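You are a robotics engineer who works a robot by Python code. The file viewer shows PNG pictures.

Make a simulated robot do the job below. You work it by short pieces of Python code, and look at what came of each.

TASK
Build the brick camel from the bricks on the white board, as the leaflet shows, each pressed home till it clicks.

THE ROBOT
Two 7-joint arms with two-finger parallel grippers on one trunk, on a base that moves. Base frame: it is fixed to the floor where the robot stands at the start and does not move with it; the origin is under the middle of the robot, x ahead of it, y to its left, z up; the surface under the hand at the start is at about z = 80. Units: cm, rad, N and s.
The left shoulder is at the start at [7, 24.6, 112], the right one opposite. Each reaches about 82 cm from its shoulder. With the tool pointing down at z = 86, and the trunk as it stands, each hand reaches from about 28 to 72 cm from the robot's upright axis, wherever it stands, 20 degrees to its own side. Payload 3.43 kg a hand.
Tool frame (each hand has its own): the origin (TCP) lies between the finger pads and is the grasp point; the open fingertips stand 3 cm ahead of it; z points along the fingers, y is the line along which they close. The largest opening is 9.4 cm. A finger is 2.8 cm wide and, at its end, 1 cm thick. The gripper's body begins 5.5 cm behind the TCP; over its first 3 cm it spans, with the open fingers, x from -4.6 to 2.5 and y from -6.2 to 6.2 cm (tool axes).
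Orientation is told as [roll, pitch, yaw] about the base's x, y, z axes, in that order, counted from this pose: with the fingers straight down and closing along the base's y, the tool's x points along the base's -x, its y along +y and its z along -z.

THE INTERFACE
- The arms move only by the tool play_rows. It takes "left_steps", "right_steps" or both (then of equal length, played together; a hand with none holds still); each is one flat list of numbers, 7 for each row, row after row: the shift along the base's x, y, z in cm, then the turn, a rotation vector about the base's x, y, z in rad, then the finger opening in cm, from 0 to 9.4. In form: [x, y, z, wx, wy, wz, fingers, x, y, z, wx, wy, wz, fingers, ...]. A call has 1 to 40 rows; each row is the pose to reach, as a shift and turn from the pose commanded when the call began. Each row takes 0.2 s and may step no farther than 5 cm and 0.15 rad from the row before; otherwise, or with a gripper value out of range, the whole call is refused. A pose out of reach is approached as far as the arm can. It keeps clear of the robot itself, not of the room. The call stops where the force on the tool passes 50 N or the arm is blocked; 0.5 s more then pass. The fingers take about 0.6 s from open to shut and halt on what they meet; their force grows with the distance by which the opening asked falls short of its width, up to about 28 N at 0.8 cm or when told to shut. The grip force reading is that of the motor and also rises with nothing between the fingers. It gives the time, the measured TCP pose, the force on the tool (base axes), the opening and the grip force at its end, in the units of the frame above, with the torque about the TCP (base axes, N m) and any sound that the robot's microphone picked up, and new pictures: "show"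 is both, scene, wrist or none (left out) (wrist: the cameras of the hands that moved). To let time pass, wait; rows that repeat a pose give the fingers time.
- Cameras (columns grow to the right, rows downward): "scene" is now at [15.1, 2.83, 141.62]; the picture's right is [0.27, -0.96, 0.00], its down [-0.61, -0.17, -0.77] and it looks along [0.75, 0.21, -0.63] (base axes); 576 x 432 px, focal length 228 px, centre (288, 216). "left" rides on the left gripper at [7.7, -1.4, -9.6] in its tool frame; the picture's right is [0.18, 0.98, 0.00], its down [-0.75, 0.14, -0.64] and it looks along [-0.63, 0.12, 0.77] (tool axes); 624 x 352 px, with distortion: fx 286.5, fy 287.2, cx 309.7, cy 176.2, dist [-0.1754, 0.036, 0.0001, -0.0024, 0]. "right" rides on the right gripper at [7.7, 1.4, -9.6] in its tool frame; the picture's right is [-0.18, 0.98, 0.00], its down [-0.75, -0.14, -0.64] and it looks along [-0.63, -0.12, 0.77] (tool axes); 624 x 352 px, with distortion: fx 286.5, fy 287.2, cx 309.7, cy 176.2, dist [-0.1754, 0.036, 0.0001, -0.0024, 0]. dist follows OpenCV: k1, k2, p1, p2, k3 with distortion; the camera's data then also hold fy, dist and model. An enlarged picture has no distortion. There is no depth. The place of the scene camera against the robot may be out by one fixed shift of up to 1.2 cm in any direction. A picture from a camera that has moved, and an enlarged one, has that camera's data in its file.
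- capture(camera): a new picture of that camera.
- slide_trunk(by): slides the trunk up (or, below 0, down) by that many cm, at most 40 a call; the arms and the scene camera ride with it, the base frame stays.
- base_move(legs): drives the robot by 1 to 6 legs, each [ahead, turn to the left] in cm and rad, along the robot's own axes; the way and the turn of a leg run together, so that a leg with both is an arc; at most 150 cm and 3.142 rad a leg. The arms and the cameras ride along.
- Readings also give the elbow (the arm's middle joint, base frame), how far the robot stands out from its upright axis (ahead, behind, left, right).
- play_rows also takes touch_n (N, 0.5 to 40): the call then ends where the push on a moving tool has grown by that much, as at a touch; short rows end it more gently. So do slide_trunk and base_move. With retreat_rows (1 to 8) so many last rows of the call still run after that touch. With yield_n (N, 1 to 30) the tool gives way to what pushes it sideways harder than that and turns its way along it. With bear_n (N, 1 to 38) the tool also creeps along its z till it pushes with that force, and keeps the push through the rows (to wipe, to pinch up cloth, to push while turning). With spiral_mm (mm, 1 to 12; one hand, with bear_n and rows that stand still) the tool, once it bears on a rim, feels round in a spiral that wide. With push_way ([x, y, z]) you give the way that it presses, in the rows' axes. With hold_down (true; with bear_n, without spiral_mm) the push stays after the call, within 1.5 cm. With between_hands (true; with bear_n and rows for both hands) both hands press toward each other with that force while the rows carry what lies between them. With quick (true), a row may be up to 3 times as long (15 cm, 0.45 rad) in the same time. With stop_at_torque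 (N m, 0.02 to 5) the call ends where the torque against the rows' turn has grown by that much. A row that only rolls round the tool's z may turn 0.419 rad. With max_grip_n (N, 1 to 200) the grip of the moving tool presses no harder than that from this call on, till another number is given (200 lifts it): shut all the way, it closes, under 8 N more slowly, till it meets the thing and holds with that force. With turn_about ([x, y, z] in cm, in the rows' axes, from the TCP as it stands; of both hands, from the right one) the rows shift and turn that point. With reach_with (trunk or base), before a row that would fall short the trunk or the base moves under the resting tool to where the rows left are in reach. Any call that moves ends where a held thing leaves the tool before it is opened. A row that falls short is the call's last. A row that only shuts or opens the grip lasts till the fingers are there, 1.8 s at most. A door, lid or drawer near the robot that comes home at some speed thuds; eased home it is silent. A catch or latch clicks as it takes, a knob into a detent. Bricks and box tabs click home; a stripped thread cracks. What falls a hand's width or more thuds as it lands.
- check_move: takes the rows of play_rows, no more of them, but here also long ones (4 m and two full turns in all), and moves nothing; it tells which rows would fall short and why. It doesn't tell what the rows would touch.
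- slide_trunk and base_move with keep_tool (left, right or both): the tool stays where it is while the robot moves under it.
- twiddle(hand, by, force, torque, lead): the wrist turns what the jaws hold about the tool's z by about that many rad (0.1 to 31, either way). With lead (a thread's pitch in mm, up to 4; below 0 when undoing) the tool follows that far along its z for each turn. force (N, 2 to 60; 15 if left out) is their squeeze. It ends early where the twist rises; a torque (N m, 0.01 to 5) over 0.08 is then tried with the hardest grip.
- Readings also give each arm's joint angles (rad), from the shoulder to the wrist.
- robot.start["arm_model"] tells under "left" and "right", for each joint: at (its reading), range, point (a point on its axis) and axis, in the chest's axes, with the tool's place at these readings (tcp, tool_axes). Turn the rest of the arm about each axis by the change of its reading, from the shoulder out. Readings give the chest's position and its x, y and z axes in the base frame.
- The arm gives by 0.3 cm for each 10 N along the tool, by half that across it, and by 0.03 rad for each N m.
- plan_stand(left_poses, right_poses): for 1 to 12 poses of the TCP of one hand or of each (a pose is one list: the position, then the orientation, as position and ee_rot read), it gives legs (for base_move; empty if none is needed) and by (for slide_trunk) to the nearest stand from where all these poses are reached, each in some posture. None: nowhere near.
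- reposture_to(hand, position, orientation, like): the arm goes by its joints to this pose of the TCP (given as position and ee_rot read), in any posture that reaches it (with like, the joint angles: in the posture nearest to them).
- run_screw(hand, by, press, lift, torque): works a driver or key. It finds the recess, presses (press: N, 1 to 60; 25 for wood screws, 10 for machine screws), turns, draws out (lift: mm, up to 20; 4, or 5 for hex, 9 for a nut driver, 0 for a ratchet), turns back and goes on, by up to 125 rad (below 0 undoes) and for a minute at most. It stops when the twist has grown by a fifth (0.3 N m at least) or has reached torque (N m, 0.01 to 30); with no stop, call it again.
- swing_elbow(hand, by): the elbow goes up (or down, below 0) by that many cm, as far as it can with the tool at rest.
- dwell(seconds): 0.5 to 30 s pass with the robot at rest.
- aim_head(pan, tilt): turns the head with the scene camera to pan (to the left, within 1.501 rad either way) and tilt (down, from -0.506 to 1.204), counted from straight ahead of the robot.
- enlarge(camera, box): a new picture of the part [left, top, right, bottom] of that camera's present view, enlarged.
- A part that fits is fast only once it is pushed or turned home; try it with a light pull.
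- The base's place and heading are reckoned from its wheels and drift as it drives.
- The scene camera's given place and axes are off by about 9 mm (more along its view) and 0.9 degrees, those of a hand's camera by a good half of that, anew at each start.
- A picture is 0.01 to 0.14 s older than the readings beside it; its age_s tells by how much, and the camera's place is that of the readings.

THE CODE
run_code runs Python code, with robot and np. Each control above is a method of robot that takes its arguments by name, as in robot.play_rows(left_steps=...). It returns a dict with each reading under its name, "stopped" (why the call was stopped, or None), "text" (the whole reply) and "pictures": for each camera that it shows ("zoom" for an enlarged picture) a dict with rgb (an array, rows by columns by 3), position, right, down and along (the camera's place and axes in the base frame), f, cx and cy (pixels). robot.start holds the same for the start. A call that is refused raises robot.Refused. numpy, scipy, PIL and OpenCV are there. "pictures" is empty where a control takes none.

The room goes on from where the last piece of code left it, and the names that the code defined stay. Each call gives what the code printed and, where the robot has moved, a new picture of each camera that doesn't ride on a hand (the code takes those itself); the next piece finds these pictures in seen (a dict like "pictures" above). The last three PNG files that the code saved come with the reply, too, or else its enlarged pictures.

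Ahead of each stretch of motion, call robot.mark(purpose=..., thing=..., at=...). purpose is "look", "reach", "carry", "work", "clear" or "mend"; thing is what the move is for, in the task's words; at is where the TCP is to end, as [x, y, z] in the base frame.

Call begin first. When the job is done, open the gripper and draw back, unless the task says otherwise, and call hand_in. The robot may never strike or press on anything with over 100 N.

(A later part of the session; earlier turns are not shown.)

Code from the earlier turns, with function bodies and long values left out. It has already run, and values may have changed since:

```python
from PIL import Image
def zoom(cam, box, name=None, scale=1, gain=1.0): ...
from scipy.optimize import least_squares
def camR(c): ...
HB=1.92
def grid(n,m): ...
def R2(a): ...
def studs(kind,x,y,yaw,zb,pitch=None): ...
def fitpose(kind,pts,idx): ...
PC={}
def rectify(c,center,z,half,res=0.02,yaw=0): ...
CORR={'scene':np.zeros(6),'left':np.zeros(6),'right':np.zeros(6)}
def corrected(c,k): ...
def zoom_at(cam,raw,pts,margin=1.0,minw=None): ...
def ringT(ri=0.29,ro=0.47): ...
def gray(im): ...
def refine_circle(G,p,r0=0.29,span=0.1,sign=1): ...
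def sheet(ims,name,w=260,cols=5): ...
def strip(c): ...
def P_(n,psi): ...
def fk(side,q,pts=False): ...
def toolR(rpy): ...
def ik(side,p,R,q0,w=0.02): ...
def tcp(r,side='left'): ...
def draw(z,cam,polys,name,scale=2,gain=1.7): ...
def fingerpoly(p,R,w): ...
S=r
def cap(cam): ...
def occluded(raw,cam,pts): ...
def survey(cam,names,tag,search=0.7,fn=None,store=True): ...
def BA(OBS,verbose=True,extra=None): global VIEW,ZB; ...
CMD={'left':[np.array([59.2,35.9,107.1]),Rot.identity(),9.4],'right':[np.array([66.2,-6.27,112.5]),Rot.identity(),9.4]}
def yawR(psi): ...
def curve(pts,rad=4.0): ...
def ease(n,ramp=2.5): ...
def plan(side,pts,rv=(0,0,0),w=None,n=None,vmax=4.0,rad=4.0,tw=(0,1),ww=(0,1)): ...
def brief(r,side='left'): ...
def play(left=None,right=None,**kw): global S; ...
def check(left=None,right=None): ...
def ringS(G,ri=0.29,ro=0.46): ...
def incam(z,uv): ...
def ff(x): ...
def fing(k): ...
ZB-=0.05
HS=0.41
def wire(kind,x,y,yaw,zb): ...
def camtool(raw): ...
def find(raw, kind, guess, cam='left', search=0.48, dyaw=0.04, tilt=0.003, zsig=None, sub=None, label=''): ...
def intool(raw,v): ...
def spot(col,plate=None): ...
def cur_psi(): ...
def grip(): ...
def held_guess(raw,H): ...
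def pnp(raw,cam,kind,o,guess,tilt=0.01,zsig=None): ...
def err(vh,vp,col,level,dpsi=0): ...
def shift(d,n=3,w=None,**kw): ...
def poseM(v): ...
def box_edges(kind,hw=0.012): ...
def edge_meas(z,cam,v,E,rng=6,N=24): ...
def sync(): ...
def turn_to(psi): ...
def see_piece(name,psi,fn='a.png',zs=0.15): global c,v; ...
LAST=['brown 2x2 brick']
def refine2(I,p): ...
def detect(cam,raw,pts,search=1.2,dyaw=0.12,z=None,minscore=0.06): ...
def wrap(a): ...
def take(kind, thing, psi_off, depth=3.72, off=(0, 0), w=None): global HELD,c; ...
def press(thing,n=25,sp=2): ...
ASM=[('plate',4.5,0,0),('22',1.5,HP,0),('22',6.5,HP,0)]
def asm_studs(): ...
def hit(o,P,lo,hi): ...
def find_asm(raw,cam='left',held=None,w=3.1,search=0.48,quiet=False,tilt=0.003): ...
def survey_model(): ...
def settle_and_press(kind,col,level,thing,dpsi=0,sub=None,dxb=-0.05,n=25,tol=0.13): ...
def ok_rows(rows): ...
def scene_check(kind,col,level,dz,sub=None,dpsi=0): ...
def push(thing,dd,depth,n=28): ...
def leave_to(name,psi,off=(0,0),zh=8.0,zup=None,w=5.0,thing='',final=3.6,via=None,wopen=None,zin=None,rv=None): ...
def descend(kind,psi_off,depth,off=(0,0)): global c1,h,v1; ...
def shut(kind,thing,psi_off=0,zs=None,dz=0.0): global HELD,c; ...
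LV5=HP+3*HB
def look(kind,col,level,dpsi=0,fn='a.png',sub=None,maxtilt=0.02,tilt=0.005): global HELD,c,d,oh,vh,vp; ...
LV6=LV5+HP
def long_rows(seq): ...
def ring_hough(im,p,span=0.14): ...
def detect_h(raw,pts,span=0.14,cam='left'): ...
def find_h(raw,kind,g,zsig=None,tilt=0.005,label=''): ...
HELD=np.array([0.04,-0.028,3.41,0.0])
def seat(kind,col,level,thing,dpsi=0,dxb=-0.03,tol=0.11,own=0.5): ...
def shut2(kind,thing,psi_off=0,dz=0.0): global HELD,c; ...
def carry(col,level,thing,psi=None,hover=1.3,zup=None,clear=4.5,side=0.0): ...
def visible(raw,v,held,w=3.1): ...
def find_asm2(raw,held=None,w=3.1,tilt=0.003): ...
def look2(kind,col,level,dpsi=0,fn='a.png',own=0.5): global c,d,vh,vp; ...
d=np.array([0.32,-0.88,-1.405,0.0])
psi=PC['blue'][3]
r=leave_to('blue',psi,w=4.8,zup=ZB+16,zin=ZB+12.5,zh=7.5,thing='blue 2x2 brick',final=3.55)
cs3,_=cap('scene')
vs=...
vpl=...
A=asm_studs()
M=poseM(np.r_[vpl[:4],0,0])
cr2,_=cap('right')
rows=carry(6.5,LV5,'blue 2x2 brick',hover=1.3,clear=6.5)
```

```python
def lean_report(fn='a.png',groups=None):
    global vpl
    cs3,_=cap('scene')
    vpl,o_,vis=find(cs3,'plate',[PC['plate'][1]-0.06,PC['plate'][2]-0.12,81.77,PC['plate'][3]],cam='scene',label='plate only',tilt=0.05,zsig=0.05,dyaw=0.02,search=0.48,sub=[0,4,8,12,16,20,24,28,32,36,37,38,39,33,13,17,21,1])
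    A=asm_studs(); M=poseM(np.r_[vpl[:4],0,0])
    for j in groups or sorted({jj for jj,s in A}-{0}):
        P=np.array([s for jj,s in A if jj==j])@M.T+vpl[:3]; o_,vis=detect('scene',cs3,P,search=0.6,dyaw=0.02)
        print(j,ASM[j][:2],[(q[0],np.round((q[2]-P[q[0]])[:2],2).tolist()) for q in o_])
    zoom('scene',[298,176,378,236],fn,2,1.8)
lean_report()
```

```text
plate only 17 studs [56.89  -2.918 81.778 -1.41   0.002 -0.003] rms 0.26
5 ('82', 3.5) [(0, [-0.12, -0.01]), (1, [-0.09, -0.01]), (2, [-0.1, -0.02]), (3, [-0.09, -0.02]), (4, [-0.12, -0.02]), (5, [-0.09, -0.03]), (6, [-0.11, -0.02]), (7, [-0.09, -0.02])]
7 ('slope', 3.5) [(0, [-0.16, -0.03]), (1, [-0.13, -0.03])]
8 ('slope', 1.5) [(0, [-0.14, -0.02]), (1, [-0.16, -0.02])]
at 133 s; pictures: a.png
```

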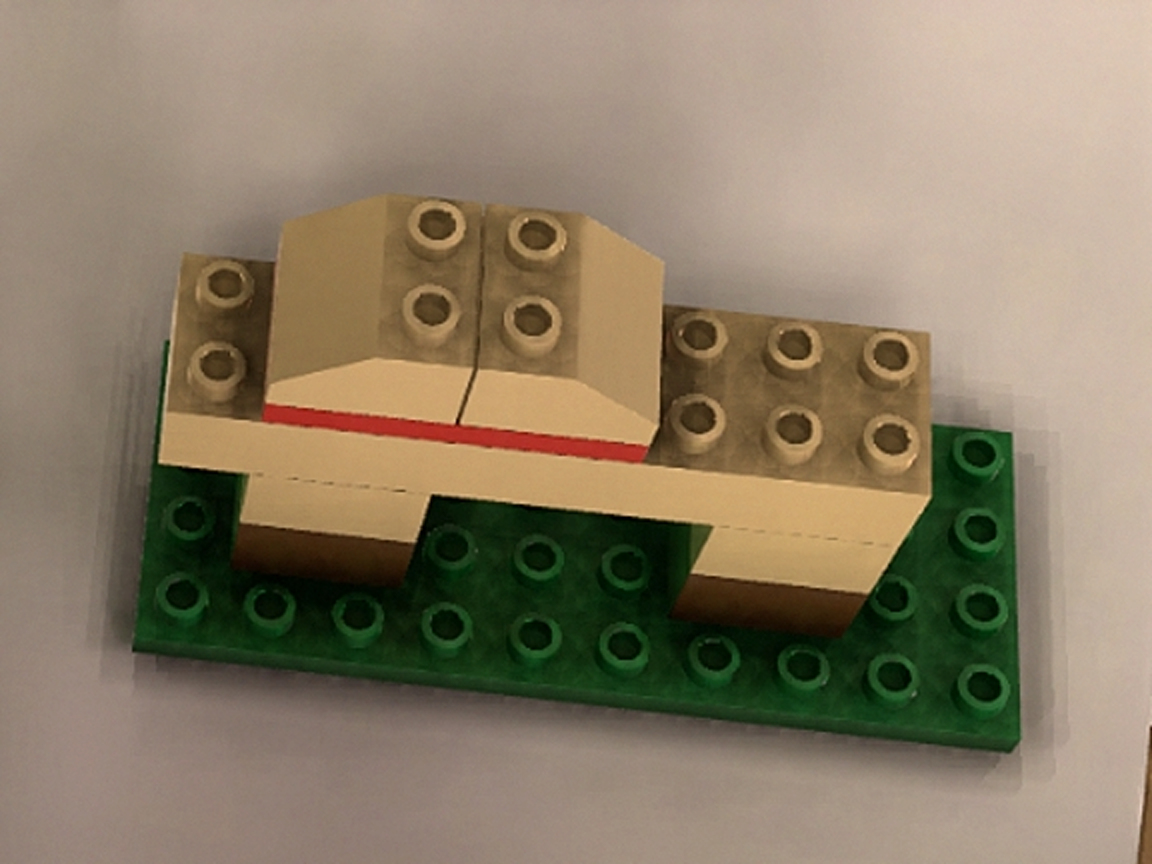

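```python
ATILT=[0.03]
_fa=find_asm
def find_asm2(raw,held=None,w=3.1):
    tilt=ATILT[0]
    v,_=find_asm(raw,held=held,w=w,quiet=True,tilt=tilt); cc=corrected(raw,CORR['left']); J,G,ok=visible(raw,v,held,w); Pw=G@poseM(v).T+v[:3]
    idx=[];obs=[];V=[]
    for j in sorted(set(J[ok])):
        ii=np.where(ok&(J==j))[0]; ii=ii[np.argsort(G[ii,0])]
        for g in np.array_split(ii,int(np.ceil(len(ii)/4))):
            o,vis=detect_h(raw,Pw[g],span=0.16); V.append(vis)
            for q in o:
                if q[3]>1.35: idx.append(g[q[0]]); obs.append(q[1])
    idx=np.array(idx); obs=np.array(obs); keep=np.ones(len(idx),bool)
    def res(u):
        q=(G[idx]@poseM(u).T+u[:3]-cc['position'])@camR(cc).T; return (q[:,:2]/q[:,2:]-obs)/0.0002
    for _ in range(3):
        s=least_squares(lambda u:np.r_[res(u)[keep].ravel(),u[4:]/tilt,(u[2]-ZB)/0.15],v,loss='soft_l1',f_scale=1.5); v=s.x
        e=np.linalg.norm(res(v),axis=1); keep=e<max(4,3*np.median(e))
    print('model',keep.sum(),'/',ok.sum(),'studs',v.round(3),'rms',np.sqrt((res(v)[keep]**2).mean()).round(2),{int(j):(int((J[idx]==j).sum()),round(float(np.median(e[J[idx]==j])),1)) for j in set(J[idx])})
    return v,V
rows[:,0]-=0.1*np.linspace(0,1,len(rows))
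r=play(rows)
look2('22',6.5,LV5)
```

```text
t 136.6 stop None | pos [57.48, -6.11, 92.99] rot [-0.003, 0.004, -1.412] F [0.0, -0.6, 0.3] M [-0.01, -0.02, 0.0] w 3.04 gf 28.4
  > left joints allow a turn about the tool's z of: [4.014, -1.92]
tool by cam [57.34 -6.17 92.98] cmd [57.39 -5.95 92.96]
held quality [np.float64(1.82), np.float64(1.96), np.float64(1.97), np.float64(1.95)] [57.314 -6.193 89.514 -1.41   0.001  0.002] rms 0.6 in tool [-0.029 -0.021  3.463 -0.001]
was [-0.015 -0.031  3.448 -0.005]
model 8 / 8 studs [57.025 -2.842 81.912 -1.409  0.001 -0.017] rms 0.72 {0: (4, 0.6), 5: (2, 1.5), 7: (2, 0.9)}
to seat: now [ 0.118  0.182 -1.199  0.001] by grip [ 0.13   0.17  -1.214  0.004]
at 137 s; pictures: scene, a.png, b.png
```

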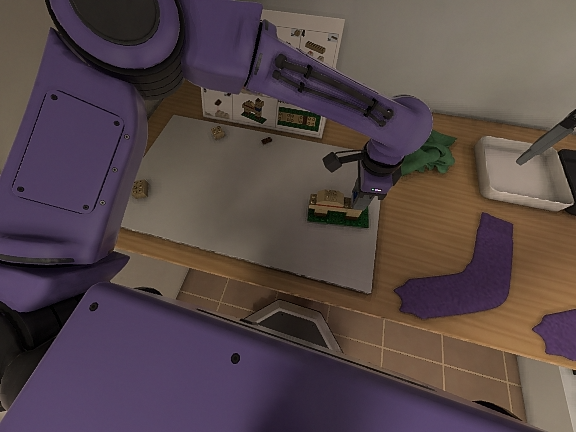

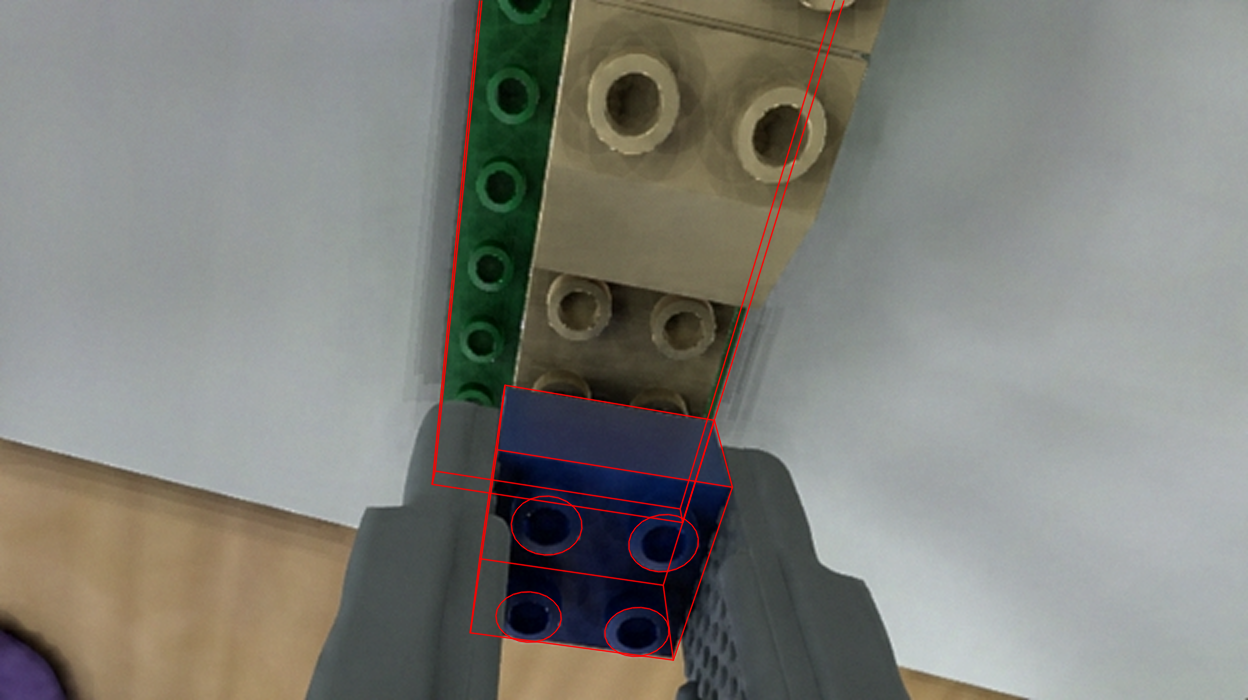

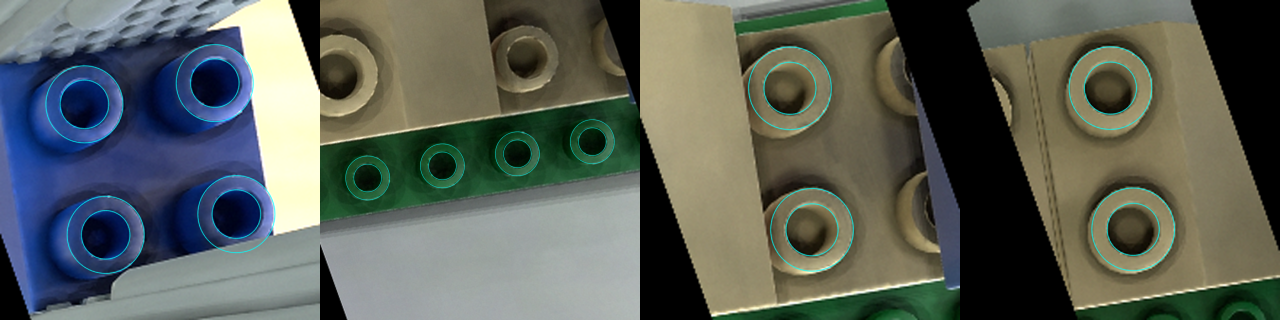

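```python
shift(d+[-0.04,0,HS+0.17,0],n=2)
look2('22',6.5,LV5)
```

```text
t 137.6 stop None | pos [57.51, -5.89, 92.34] rot [-0.003, 0.004, -1.41] F [-0.7, 0.0, -0.2] M [0.01, -0.02, -0.01] w 3.04 gf 27.5
  > left joints allow a turn about the tool's z of: [4.014, -1.92]
tool by cam [57.47 -5.96 92.27] cmd [57.47 -5.77 92.33]
held quality [np.float64(1.8), np.float64(1.94), np.float64(1.98), np.float64(1.97)] [57.443 -5.976 88.809 -1.41   0.002  0.001] rms 0.49 in tool [-0.026 -0.023  3.459 -0.001]
was [-0.015 -0.031  3.448 -0.005]
model 8 / 8 studs [57.096 -2.844 81.838 -1.41   0.001 -0.017] rms 1.32 {0: (4, 0.8), 5: (2, 3.2), 7: (2, 1.4)}
to seat: now [ 0.056 -0.036 -0.568 -0.   ] by grip [ 0.064 -0.046 -0.578  0.004]
at 138 s; pictures: scene, a.png, b.png
```

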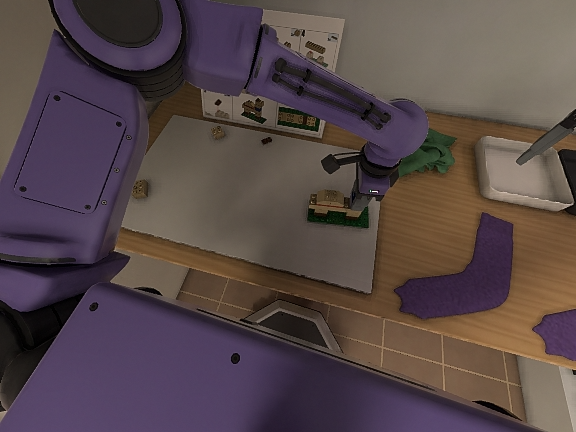

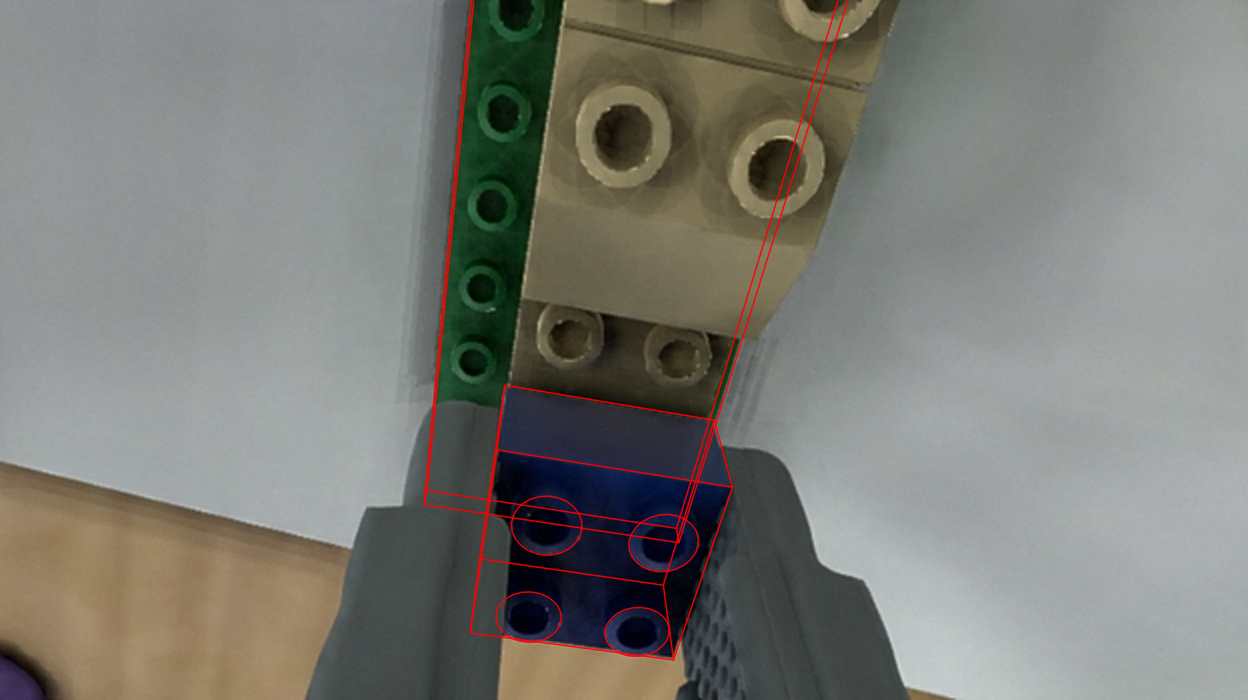

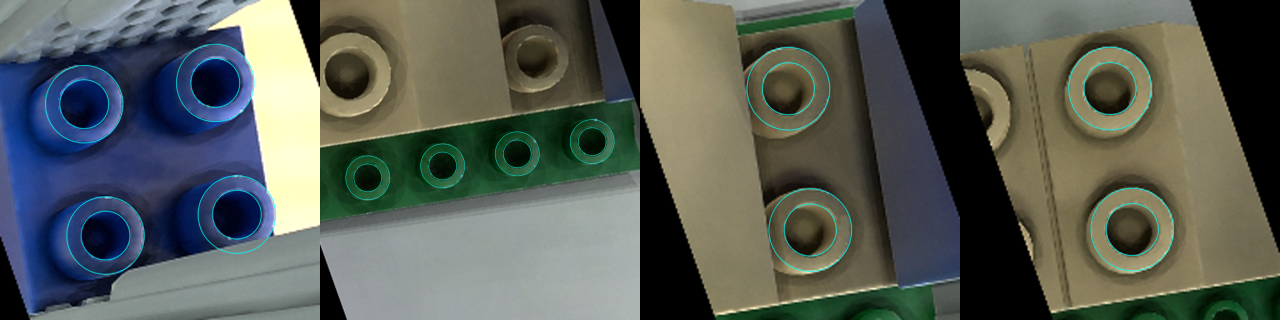

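```python
robot.mark(purpose="work",thing="blue 2x2 brick",at=[float(q) for q in CMD['left'][0]+[0.15,-0.04,-0.6]])
rows=np.array([[0.045,-0.035,-0.3,0,0,0,0],[0.055,-0.04,-0.65,0,0,0,0],[0.08,-0.03,-1.0,0,0,0,0],[0.12,-0.01,-1.4,0,0,0,0],[0.15,0.02,-1.8,0,0,0,0]])
r=play(rows)
look2('22',6.5,LV5)
lean_report('c.png',[5,7,8])
```

```text
t 138.9 stop None | pos [57.66, -5.94, 91.66] rot [0.003, -0.002, -1.41] F [0.8, 0.6, 26.3] M [0.08, 0.0, -0.01] w 3.04 gf 28.2
  > left joints allow a turn about the tool's z of: [3.665, -1.92]
  > heard: click, click, click
tool by cam [57.54 -5.99 91.63] cmd [57.62 -5.75 90.53]
held quality [np.float64(1.8), np.float64(1.94), np.float64(1.94), np.float64(2.0)] [57.527 -6.009 88.184 -1.411 -0.    -0.001] rms 0.28 in tool [-0.017 -0.033  3.45  -0.004]
was [-0.015 -0.031  3.448 -0.005]
model 7 / 8 studs [57.031 -2.834 81.789 -1.409  0.002  0.   ] rms 1.1 {0: (4, 1.1), 5: (2, 4.0), 7: (2, 0.9)}
to seat: now [ 0.021  0.004 -0.001  0.002] by grip [ 0.019  0.002 -0.003  0.003]
plate only 17 studs [56.859 -2.896 81.787 -1.411  0.003 -0.003] rms 0.26
5 ('82', 3.5) [(0, [-0.01, -0.02]), (1, [0.0, -0.02]), (3, [-0.03, -0.01])]
7 ('slope', 3.5) [(0, [-0.02, -0.03]), (1, [-0.01, -0.04])]
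8 ('slope', 1.5) [(0, [-0.01, -0.02]), (1, [-0.01, -0.02])]
at 139 s; pictures: scene, a.png, b.png, c.png
```

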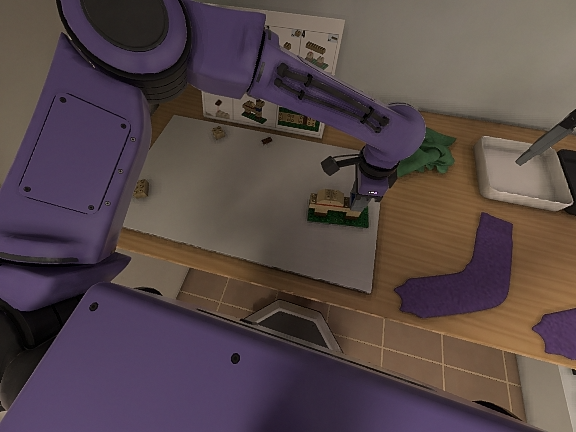

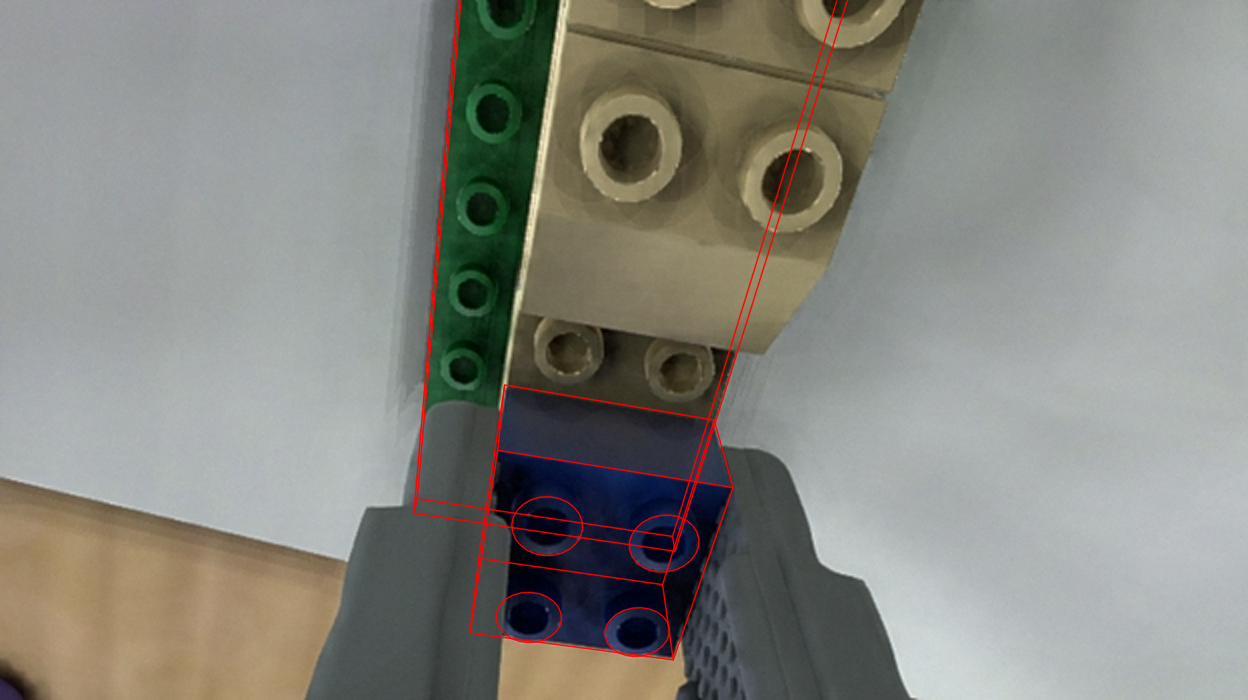

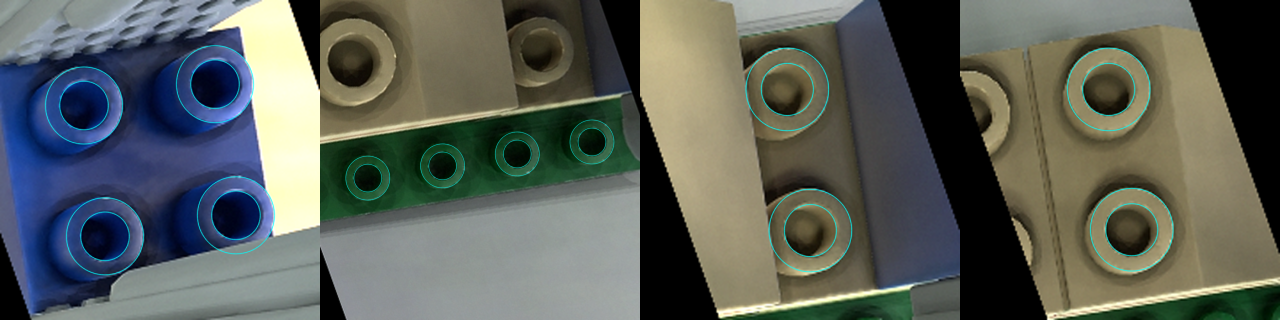

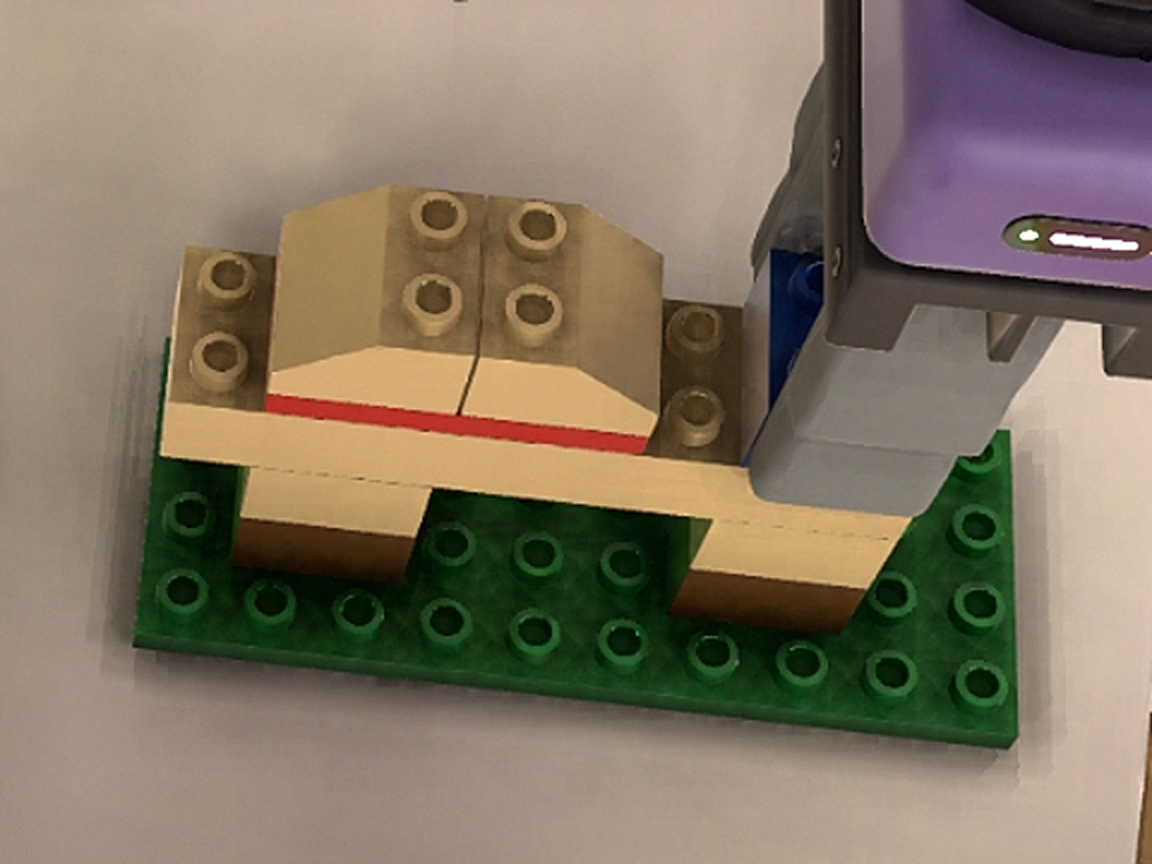

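```python
ASM.append(('22',6.5,LV5,0))
def leave_to(name,psi,off=(0,0),zh=8.0,zup=None,w=5.0,thing='',final=3.6,wopen=None,zin=None):
    k,x,y,a=PC[name][:4]; t=np.array([x,y])+R2(psi)@np.array(off,float)
    keep=list(CMD['left']); p0=keep[0]; wopen=wopen or w
    pts=[[p0[0],p0[1],zup],[t[0],t[1],zin],[t[0],t[1],ZB+zh]]
    L_=curve([p0]+pts)[1][-1]; CMD['left']=[p0,keep[1],wopen]
    rows=plan('left',pts,turn_to(psi),w,tw=(min(0.3,5.0/L_),1-min(0.15,2/L_)),ww=(0.2,0.8),rad=3.5); CMD['left']=keep
    ok_rows(rows)
    robot.mark(purpose="clear",thing=LAST[0],at=[float(p0[0]),float(p0[1]),float(zup)])
    play(np.array([[0,0,0,0,0,0,wopen]]))
    assert S['left_gripper_width']>3.9
    robot.mark(purpose="reach",thing=thing,at=[float(t[0]),float(t[1]),float(ZB+final)])
    return play(rows)
psi=PC['tanA'][3]-np.pi/2
r=leave_to('tanA',psi,w=4.8,wopen=5.2,zup=ZB+17,zin=ZB+13,zh=7.5,thing='third tan 2x2 brick',final=3.55); print(r['left_joint angles'],r['left_elbow'])
o=see_piece('tanA',psi,zs=0.1)
lean_report('c.png')
```

```text
t 140.2 stop None | pos [57.82, -5.84, 91.68] rot [0.001, 0.0, -1.413] F [-1.0, 0.5, 0.3] M [-0.02, -0.02, -0.04] w 5.17 gf 0.0
  > left joints allow a turn about the tool's z of: [4.014, -1.92]
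t 144.4 stop None | pos [74.3, 39.86, 89.19] rot [0.0, -0.001, -0.796] F [-0.5, -0.2, -0.4] M [0.01, -0.02, -0.03] w 4.89 gf 0.1
  > left joints allow a turn about the tool's z of: [2.967, -3.84]
[1.951, 0.716, 0.726, 1.086, -0.597, -1.45, -0.23] [42.31, 42.03, 118.16]
tool by cam [74.51 39.87 89.05] cmd [74.41 39.9  89.31]
tanA 4 studs [74.568 39.981 81.685  0.778 -0.001 -0.   ] rms 0.25
moved [ 0.158  0.084 -0.001] in tool [0.044 0.114 7.369 1.573]
plate only 18 studs [56.946 -2.903 81.779 -1.413  0.002 -0.001] rms 0.34
5 ('82', 3.5) [(0, [-0.01, -0.01]), (1, [-0.0, -0.01]), (2, [-0.03, -0.01])]
7 ('slope', 3.5) [(0, [-0.01, -0.03]), (1, [-0.0, -0.03])]
8 ('slope', 1.5) [(0, [-0.01, -0.02]), (1, [-0.01, -0.01])]
9 ('22', 6.5) [(0, [-0.04, -0.02]), (1, [-0.03, -0.02]), (2, [-0.04, -0.02]), (3, [-0.03, -0.02])]
at 144 s; pictures: scene, a.png, c.png
```

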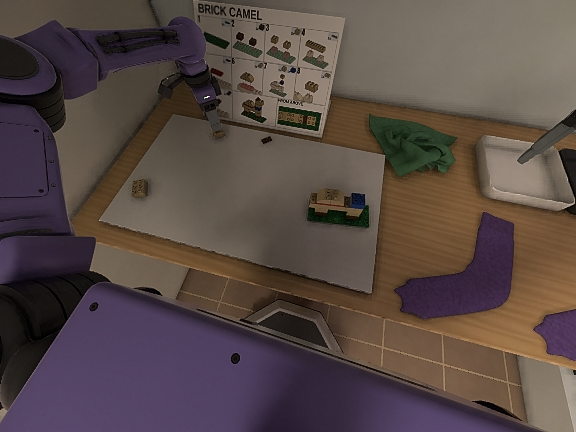

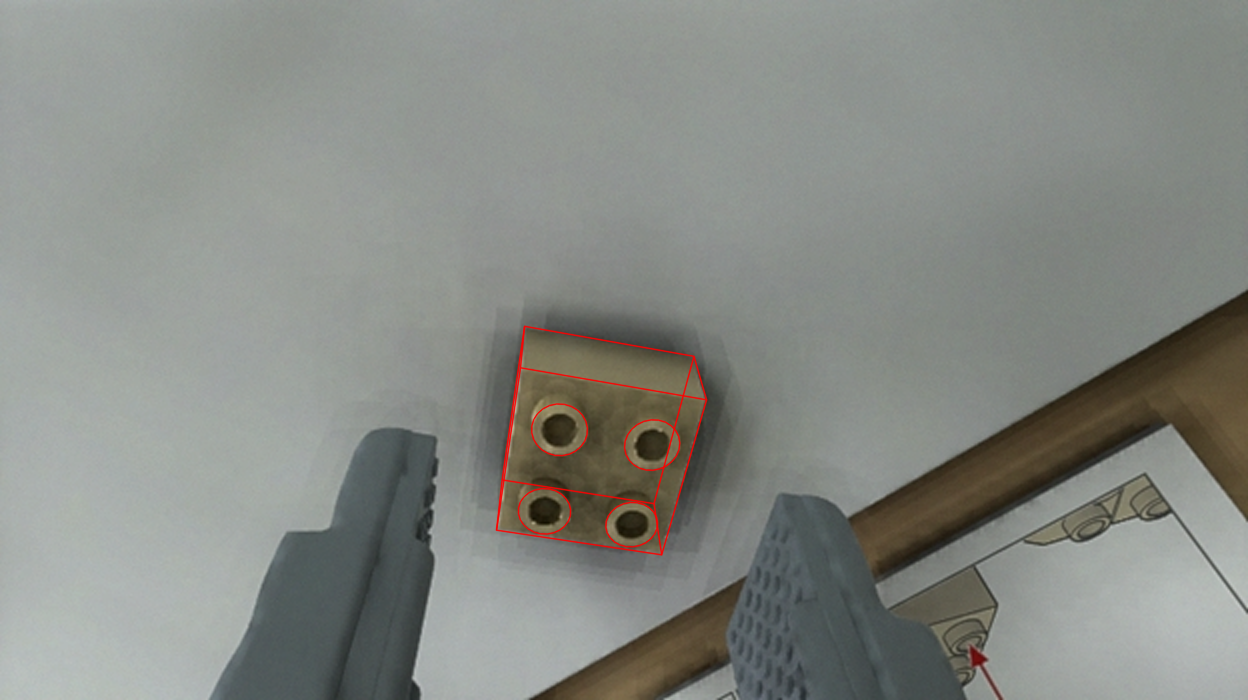

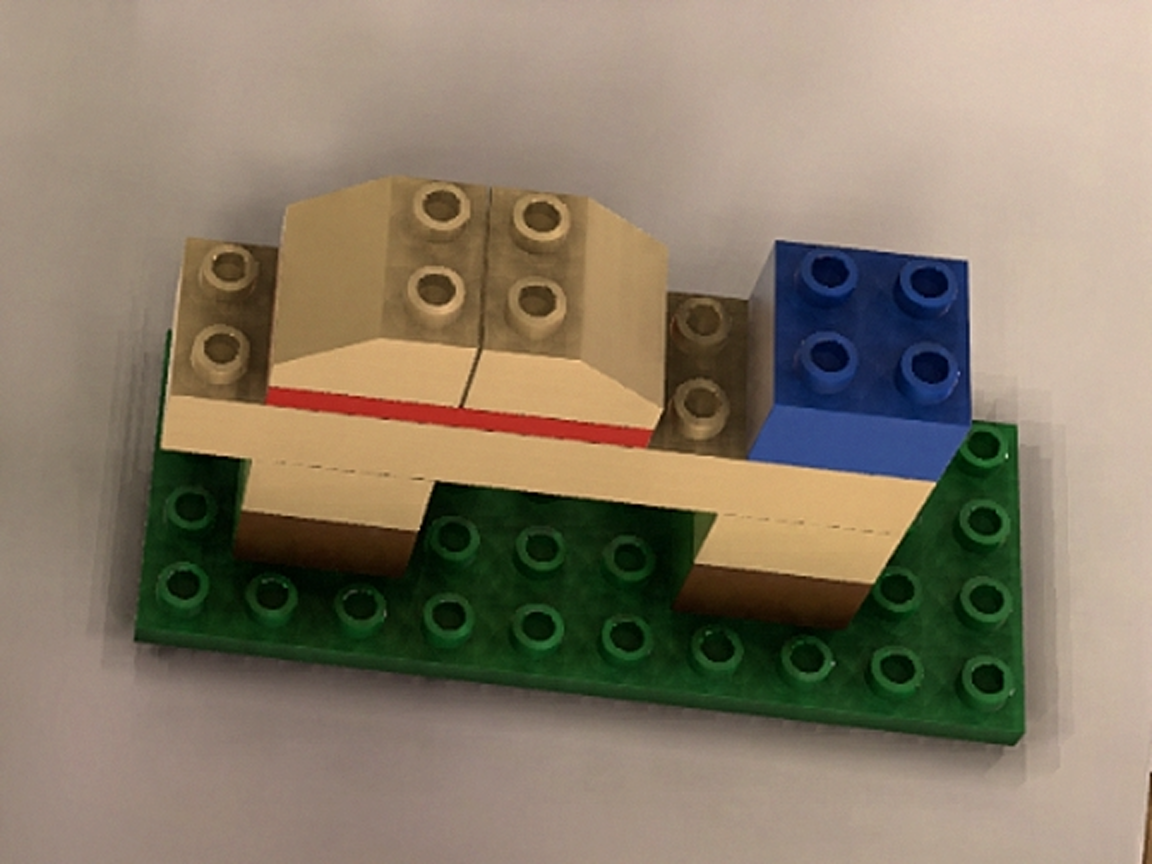

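```python
PC['plate'][1:4]=[57.03,-2.80,-1.412]; ATILT[0]=0.01
descend('22',np.pi/2,3.55)
assert abs(h[0])<0.35 and abs(h[1])<0.4 and abs(h[2]-3.55)<0.25
shut2('22','third tan 2x2 brick',psi_off=np.pi/2)
print('before',h.round(3),'after',HELD.round(3))
assert abs(HELD[3])<0.03
LV7=LV5+HB
rows=carry(6.5,LV7,'third tan 2x2 brick',hover=1.3,clear=5.0); ok_rows(rows)
r=play(rows)
look2('22',6.5,LV7)
```

```text
t 145.8 stop None | pos [74.57, 40.08, 85.3] rot [-0.001, 0.0, -0.785] F [-0.6, 0.9, -1.0] M [0.0, -0.03, -0.01] w 4.89 gf 0.0
  > left joints allow a turn about the tool's z of: [2.967, -3.84]
before grip 4 studs [74.496 39.969 81.804  0.778 -0.007 -0.003] rms 0.98
in tool [ 0.08  -0.033  3.587  1.563]
t 146.3 stop None | pos [74.56, 40.11, 85.28] rot [-0.001, 0.0, -0.785] F [-0.4, 1.2, 0.0] M [0.02, -0.04, 0.02] w 3.05 gf 27.8
  > left joints allow a turn about the tool's z of: [2.967, -3.84]
gripped quality [np.float64(1.88), np.float64(2.0), np.float64(1.77), np.float64(1.91)] [74.534 39.966 81.794 -0.792 -0.005 -0.004] rms 0.44 in tool [ 0.038 -0.026  3.578 -0.008]
gripped quality [np.float64(1.84), np.float64(1.96), np.float64(1.75), np.float64(1.86)] [74.512 39.98  81.817 -0.792 -0.003 -0.002] rms 0.58 in tool [ 0.063 -0.032  3.555 -0.008]
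before [ 0.08  -0.033  3.587  1.563] after [ 0.063 -0.032  3.555 -0.008]
t 150.7 stop None | pos [57.55, -5.96, 94.97] rot [-0.003, 0.004, -1.412] F [-0.4, -0.3, -1.2] M [-0.02, 0.0, -0.01] w 3.05 gf 28.1
  > left joints allow a turn about the tool's z of: [4.014, -1.92]
tool by cam [57.49 -6.05 95.  ] cmd [57.58 -6.02 94.98]
held quality [np.float64(1.81), np.float64(1.87), np.float64(1.67), np.float64(1.92)] [57.448 -5.992 91.449 -1.417 -0.002  0.002] rms 0.42 in tool [ 0.058 -0.025  3.553 -0.006]
was [ 0.063 -0.032  3.555 -0.008]
model 9 / 9 studs [57.061 -2.852 81.942 -1.414  0.001  0.   ] rms 0.89 {0: (5, 0.5), 5: (2, 1.8), 7: (2, 1.2)}
to seat: now [ 0.115 -0.029 -1.19   0.003] by grip [ 0.121 -0.032 -1.189  0.005]
at 151 s; pictures: scene, c.png, a.png, b.png
```

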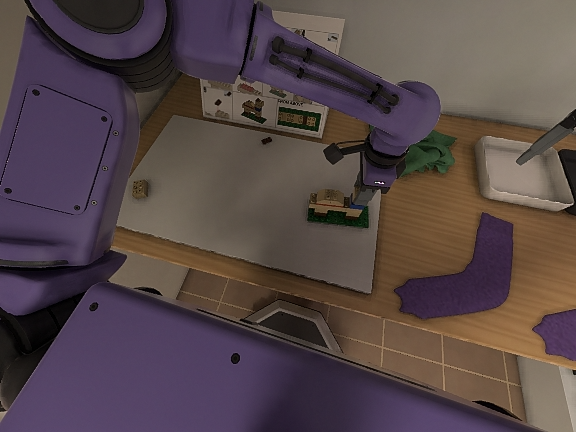

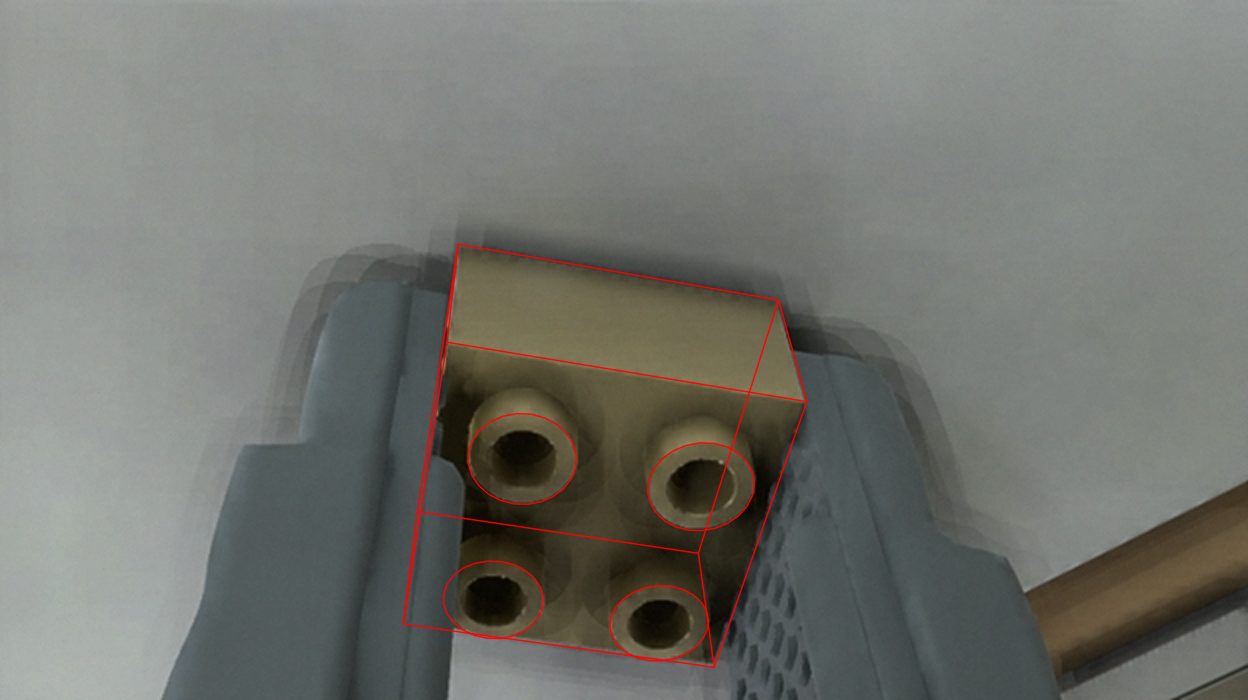

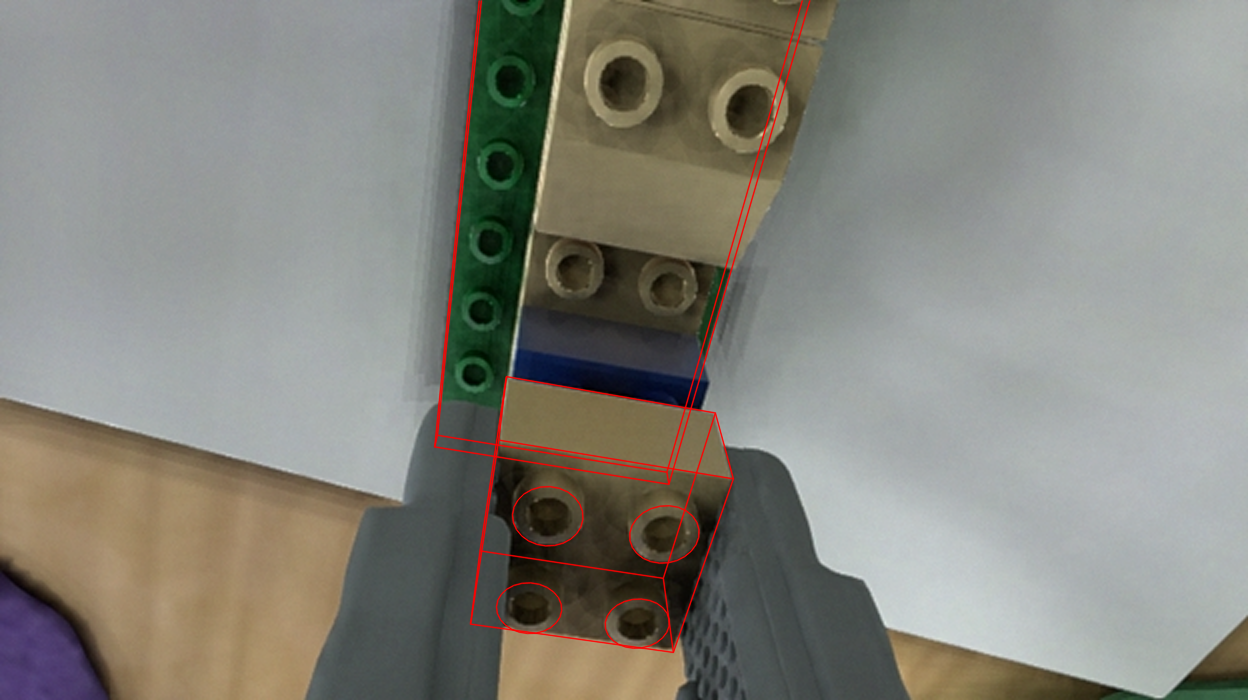

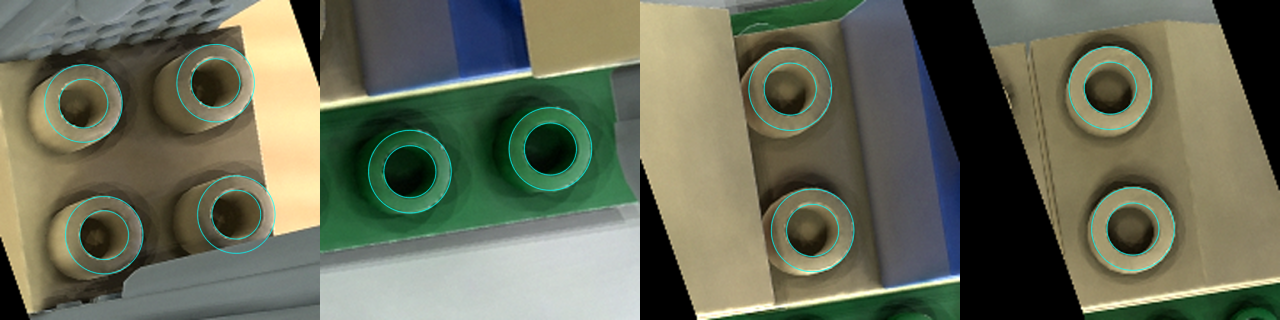

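```python
def push(thing,dd,depth):
    robot.mark(purpose="work",thing=thing,at=[float(q) for q in CMD['left'][0]+[dd[0],dd[1],dd[2]]])
    zs=np.linspace(0,dd[2]-depth,6)[1:]
    return play(np.array([[dd[0],dd[1],z_,0,0,dd[3],0] for z_ in zs]))
def seat(kind,col,level,thing,dpsi=0,dxb=-0.03,tol=0.11,own=0.5,depth=1.15,offs=(0,0)):
    shift(d+[dxb+offs[0],offs[1],HS+0.17,0],n=2)
    look2(kind,col,level,dpsi,own=own); e=d[:2]+offs
    if np.hypot(*e)>tol or abs(d[3])>0.02: print('NOT PRESSED'); return None
    r=push(thing,[e[0]*0.8,e[1]*0.8,d[2],d[3] if abs(d[3])>0.006 else 0],depth); look2(kind,col,level,dpsi,own=own); return r
r=seat('22',6.5,LV7,'third tan 2x2 brick',dxb=-0.01,offs=(-0.02,0))
```

```text
t 151.4 stop None | pos [57.79, -5.96, 94.31] rot [-0.003, 0.004, -1.412] F [0.7, 0.1, -0.4] M [0.0, 0.01, -0.01] w 3.05 gf 28.2
  > left joints allow a turn about the tool's z of: [4.014, -1.92]
tool by cam [57.75 -6.08 94.4 ] cmd [57.67 -6.05 94.38]
held quality [np.float64(1.8), np.float64(1.84), np.float64(1.66), np.float64(1.9)] [57.706 -6.028 90.848 -1.418 -0.002  0.002] rms 0.42 in tool [ 0.055 -0.031  3.555 -0.007]
was [ 0.063 -0.032  3.555 -0.008]
model 9 / 9 studs [57.154 -2.828 81.857 -1.414  0.001 -0.002] rms 1.12 {0: (5, 0.9), 5: (2, 2.4), 7: (2, 1.5)}
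to seat: now [-0.07   0.033 -0.672  0.004] by grip [-0.068  0.026 -0.673  0.004]
t 153.1 stop None | pos [57.59, -5.9, 93.68] rot [0.007, 0.001, -1.41] F [1.9, 2.7, 27.2] M [0.16, -0.03, -0.18] w 3.05 gf 28.5
  > left joints allow a turn about the tool's z of: [4.014, -1.92]
  > heard: click
tool by cam [57.59 -6.03 93.54] cmd [57.59 -6.02 92.55]
held quality [np.float64(1.76), np.float64(1.85), np.float64(1.68), np.float64(1.9)] [57.567 -5.971 89.993 -1.416 -0.001 -0.002] rms 0.5 in tool [ 0.062 -0.043  3.543 -0.007]
was [ 0.063 -0.032  3.555 -0.008]
model 8 / 8 studs [57.125 -2.777 81.675 -1.418  0.003 -0.002] rms 1.25 {0: (4, 0.7), 5: (2, 3.0), 7: (2, 1.1)}
to seat: now [ 0.026  0.007 -0.006 -0.002] by grip [ 0.015  0.005  0.006 -0.001]
at 153 s; pictures: scene, a.png, b.png
```

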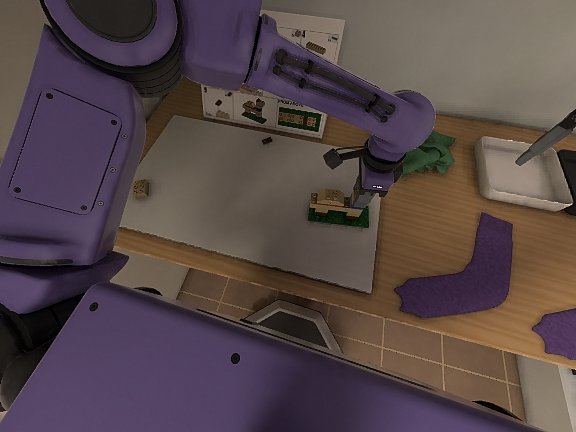

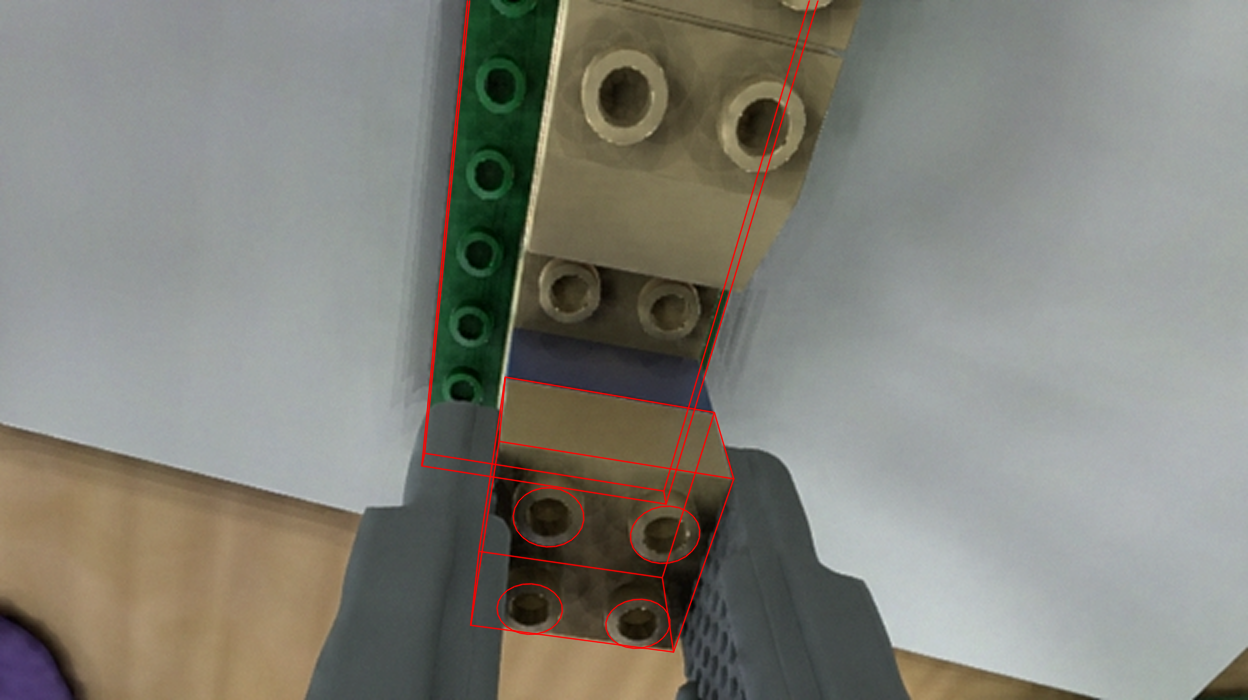

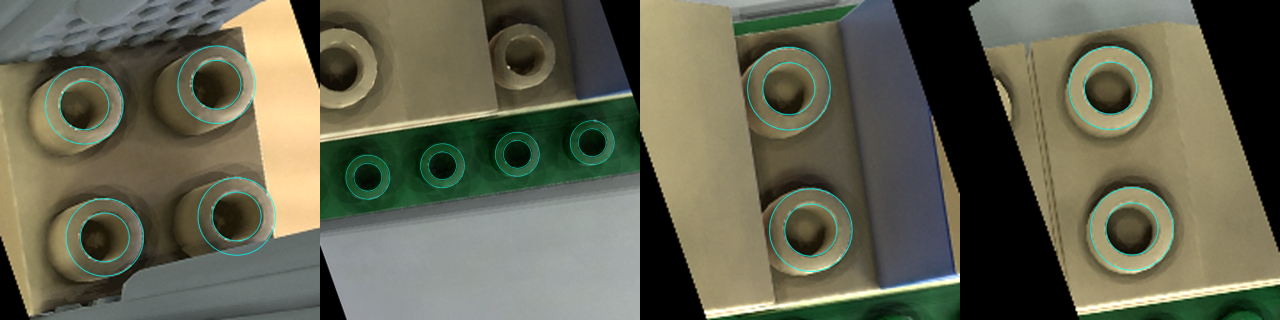

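```python
ASM.append(('22',6.5,LV7,0)); LV8=LV7+HB
psi=PC['head'][3]
r=leave_to('head',psi,off=(-0.8,0),w=4.8,wopen=5.2,zup=ZB+18,zin=ZB+13,zh=7.5,thing='tan 2x3 brick',final=3.55); print(r['left_joint angles'],r['left_elbow'])
o=see_piece('head',psi,zs=0.1)
def lean_report(fn='a.png',groups=None,box=(296,166,388,235)):
    global vpl
    cs3,_=cap('scene')
    vpl,o_,vis=find(cs3,'plate',[PC['plate'][1]-0.06,PC['plate'][2]-0.12,81.77,PC['plate'][3]],cam='scene',label='plate only',tilt=0.05,zsig=0.05,dyaw=0.02,search=0.48,sub=[0,4,8,12,16,20,24,28,32,36,37,38,33,13,17,21,1])
    A=asm_studs(); M=poseM(np.r_[vpl[:4],0,0])
    for j in groups or sorted({jj for jj,s in A}-{0}):
        P=np.array([s for jj,s in A if jj==j])@M.T+vpl[:3]; o_,vis=detect('scene',cs3,P,search=0.5,dyaw=0.02)
        print(j,ASM[j][:2],[(q[0],np.round((q[2]-P[q[0]])[:2],2).tolist()) for q in o_])
    zoom('scene',list(box),fn,2,1.8)
lean_report('c.png')
```

```text
t 154.4 stop None | pos [57.67, -5.87, 93.61] rot [0.005, 0.0, -1.413] F [-0.8, 0.1, 0.6] M [0.01, -0.03, 0.02] w 5.12 gf 0.1
  > left joints allow a turn about the tool's z of: [4.014, -1.92]
t 159.1 stop None | pos [47.81, 51.67, 89.22] rot [0.001, 0.0, 0.502] F [-1.0, -1.0, -0.8] M [0.03, 0.02, 0.01] w 4.86 gf 0.1
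  > left joints allow a turn about the tool's z of: [4.712, -1.745]
[2.569, 2.084, 0.754, 2.004, -1.052, -2.339, 1.433] [15.05, 50.83, 99.84]
tool by cam [47.68 51.59 89.28] cmd [47.74 51.42 89.31]
head 6 studs [48.423 51.788 81.86   0.506 -0.    -0.   ] rms 0.14
moved [-0.016 -0.024  0.001] in tool [-0.751 -0.187  7.416  0.004]
plate only 16 studs [56.996 -2.957 81.76  -1.419  0.002 -0.007] rms 0.29
5 ('82', 3.5) [(0, [-0.02, -0.01]), (1, [-0.02, -0.01]), (3, [-0.03, -0.01])]
7 ('slope', 3.5) [(0, [-0.02, -0.03]), (1, [-0.01, -0.03])]
8 ('slope', 1.5) [(0, [-0.02, -0.01]), (1, [-0.02, -0.01])]
10 ('22', 6.5) [(0, [-0.05, -0.02]), (1, [-0.05, -0.02]), (2, [-0.06, -0.02]), (3, [-0.04, -0.02])]
at 159 s; pictures: scene, a.png, c.png
```

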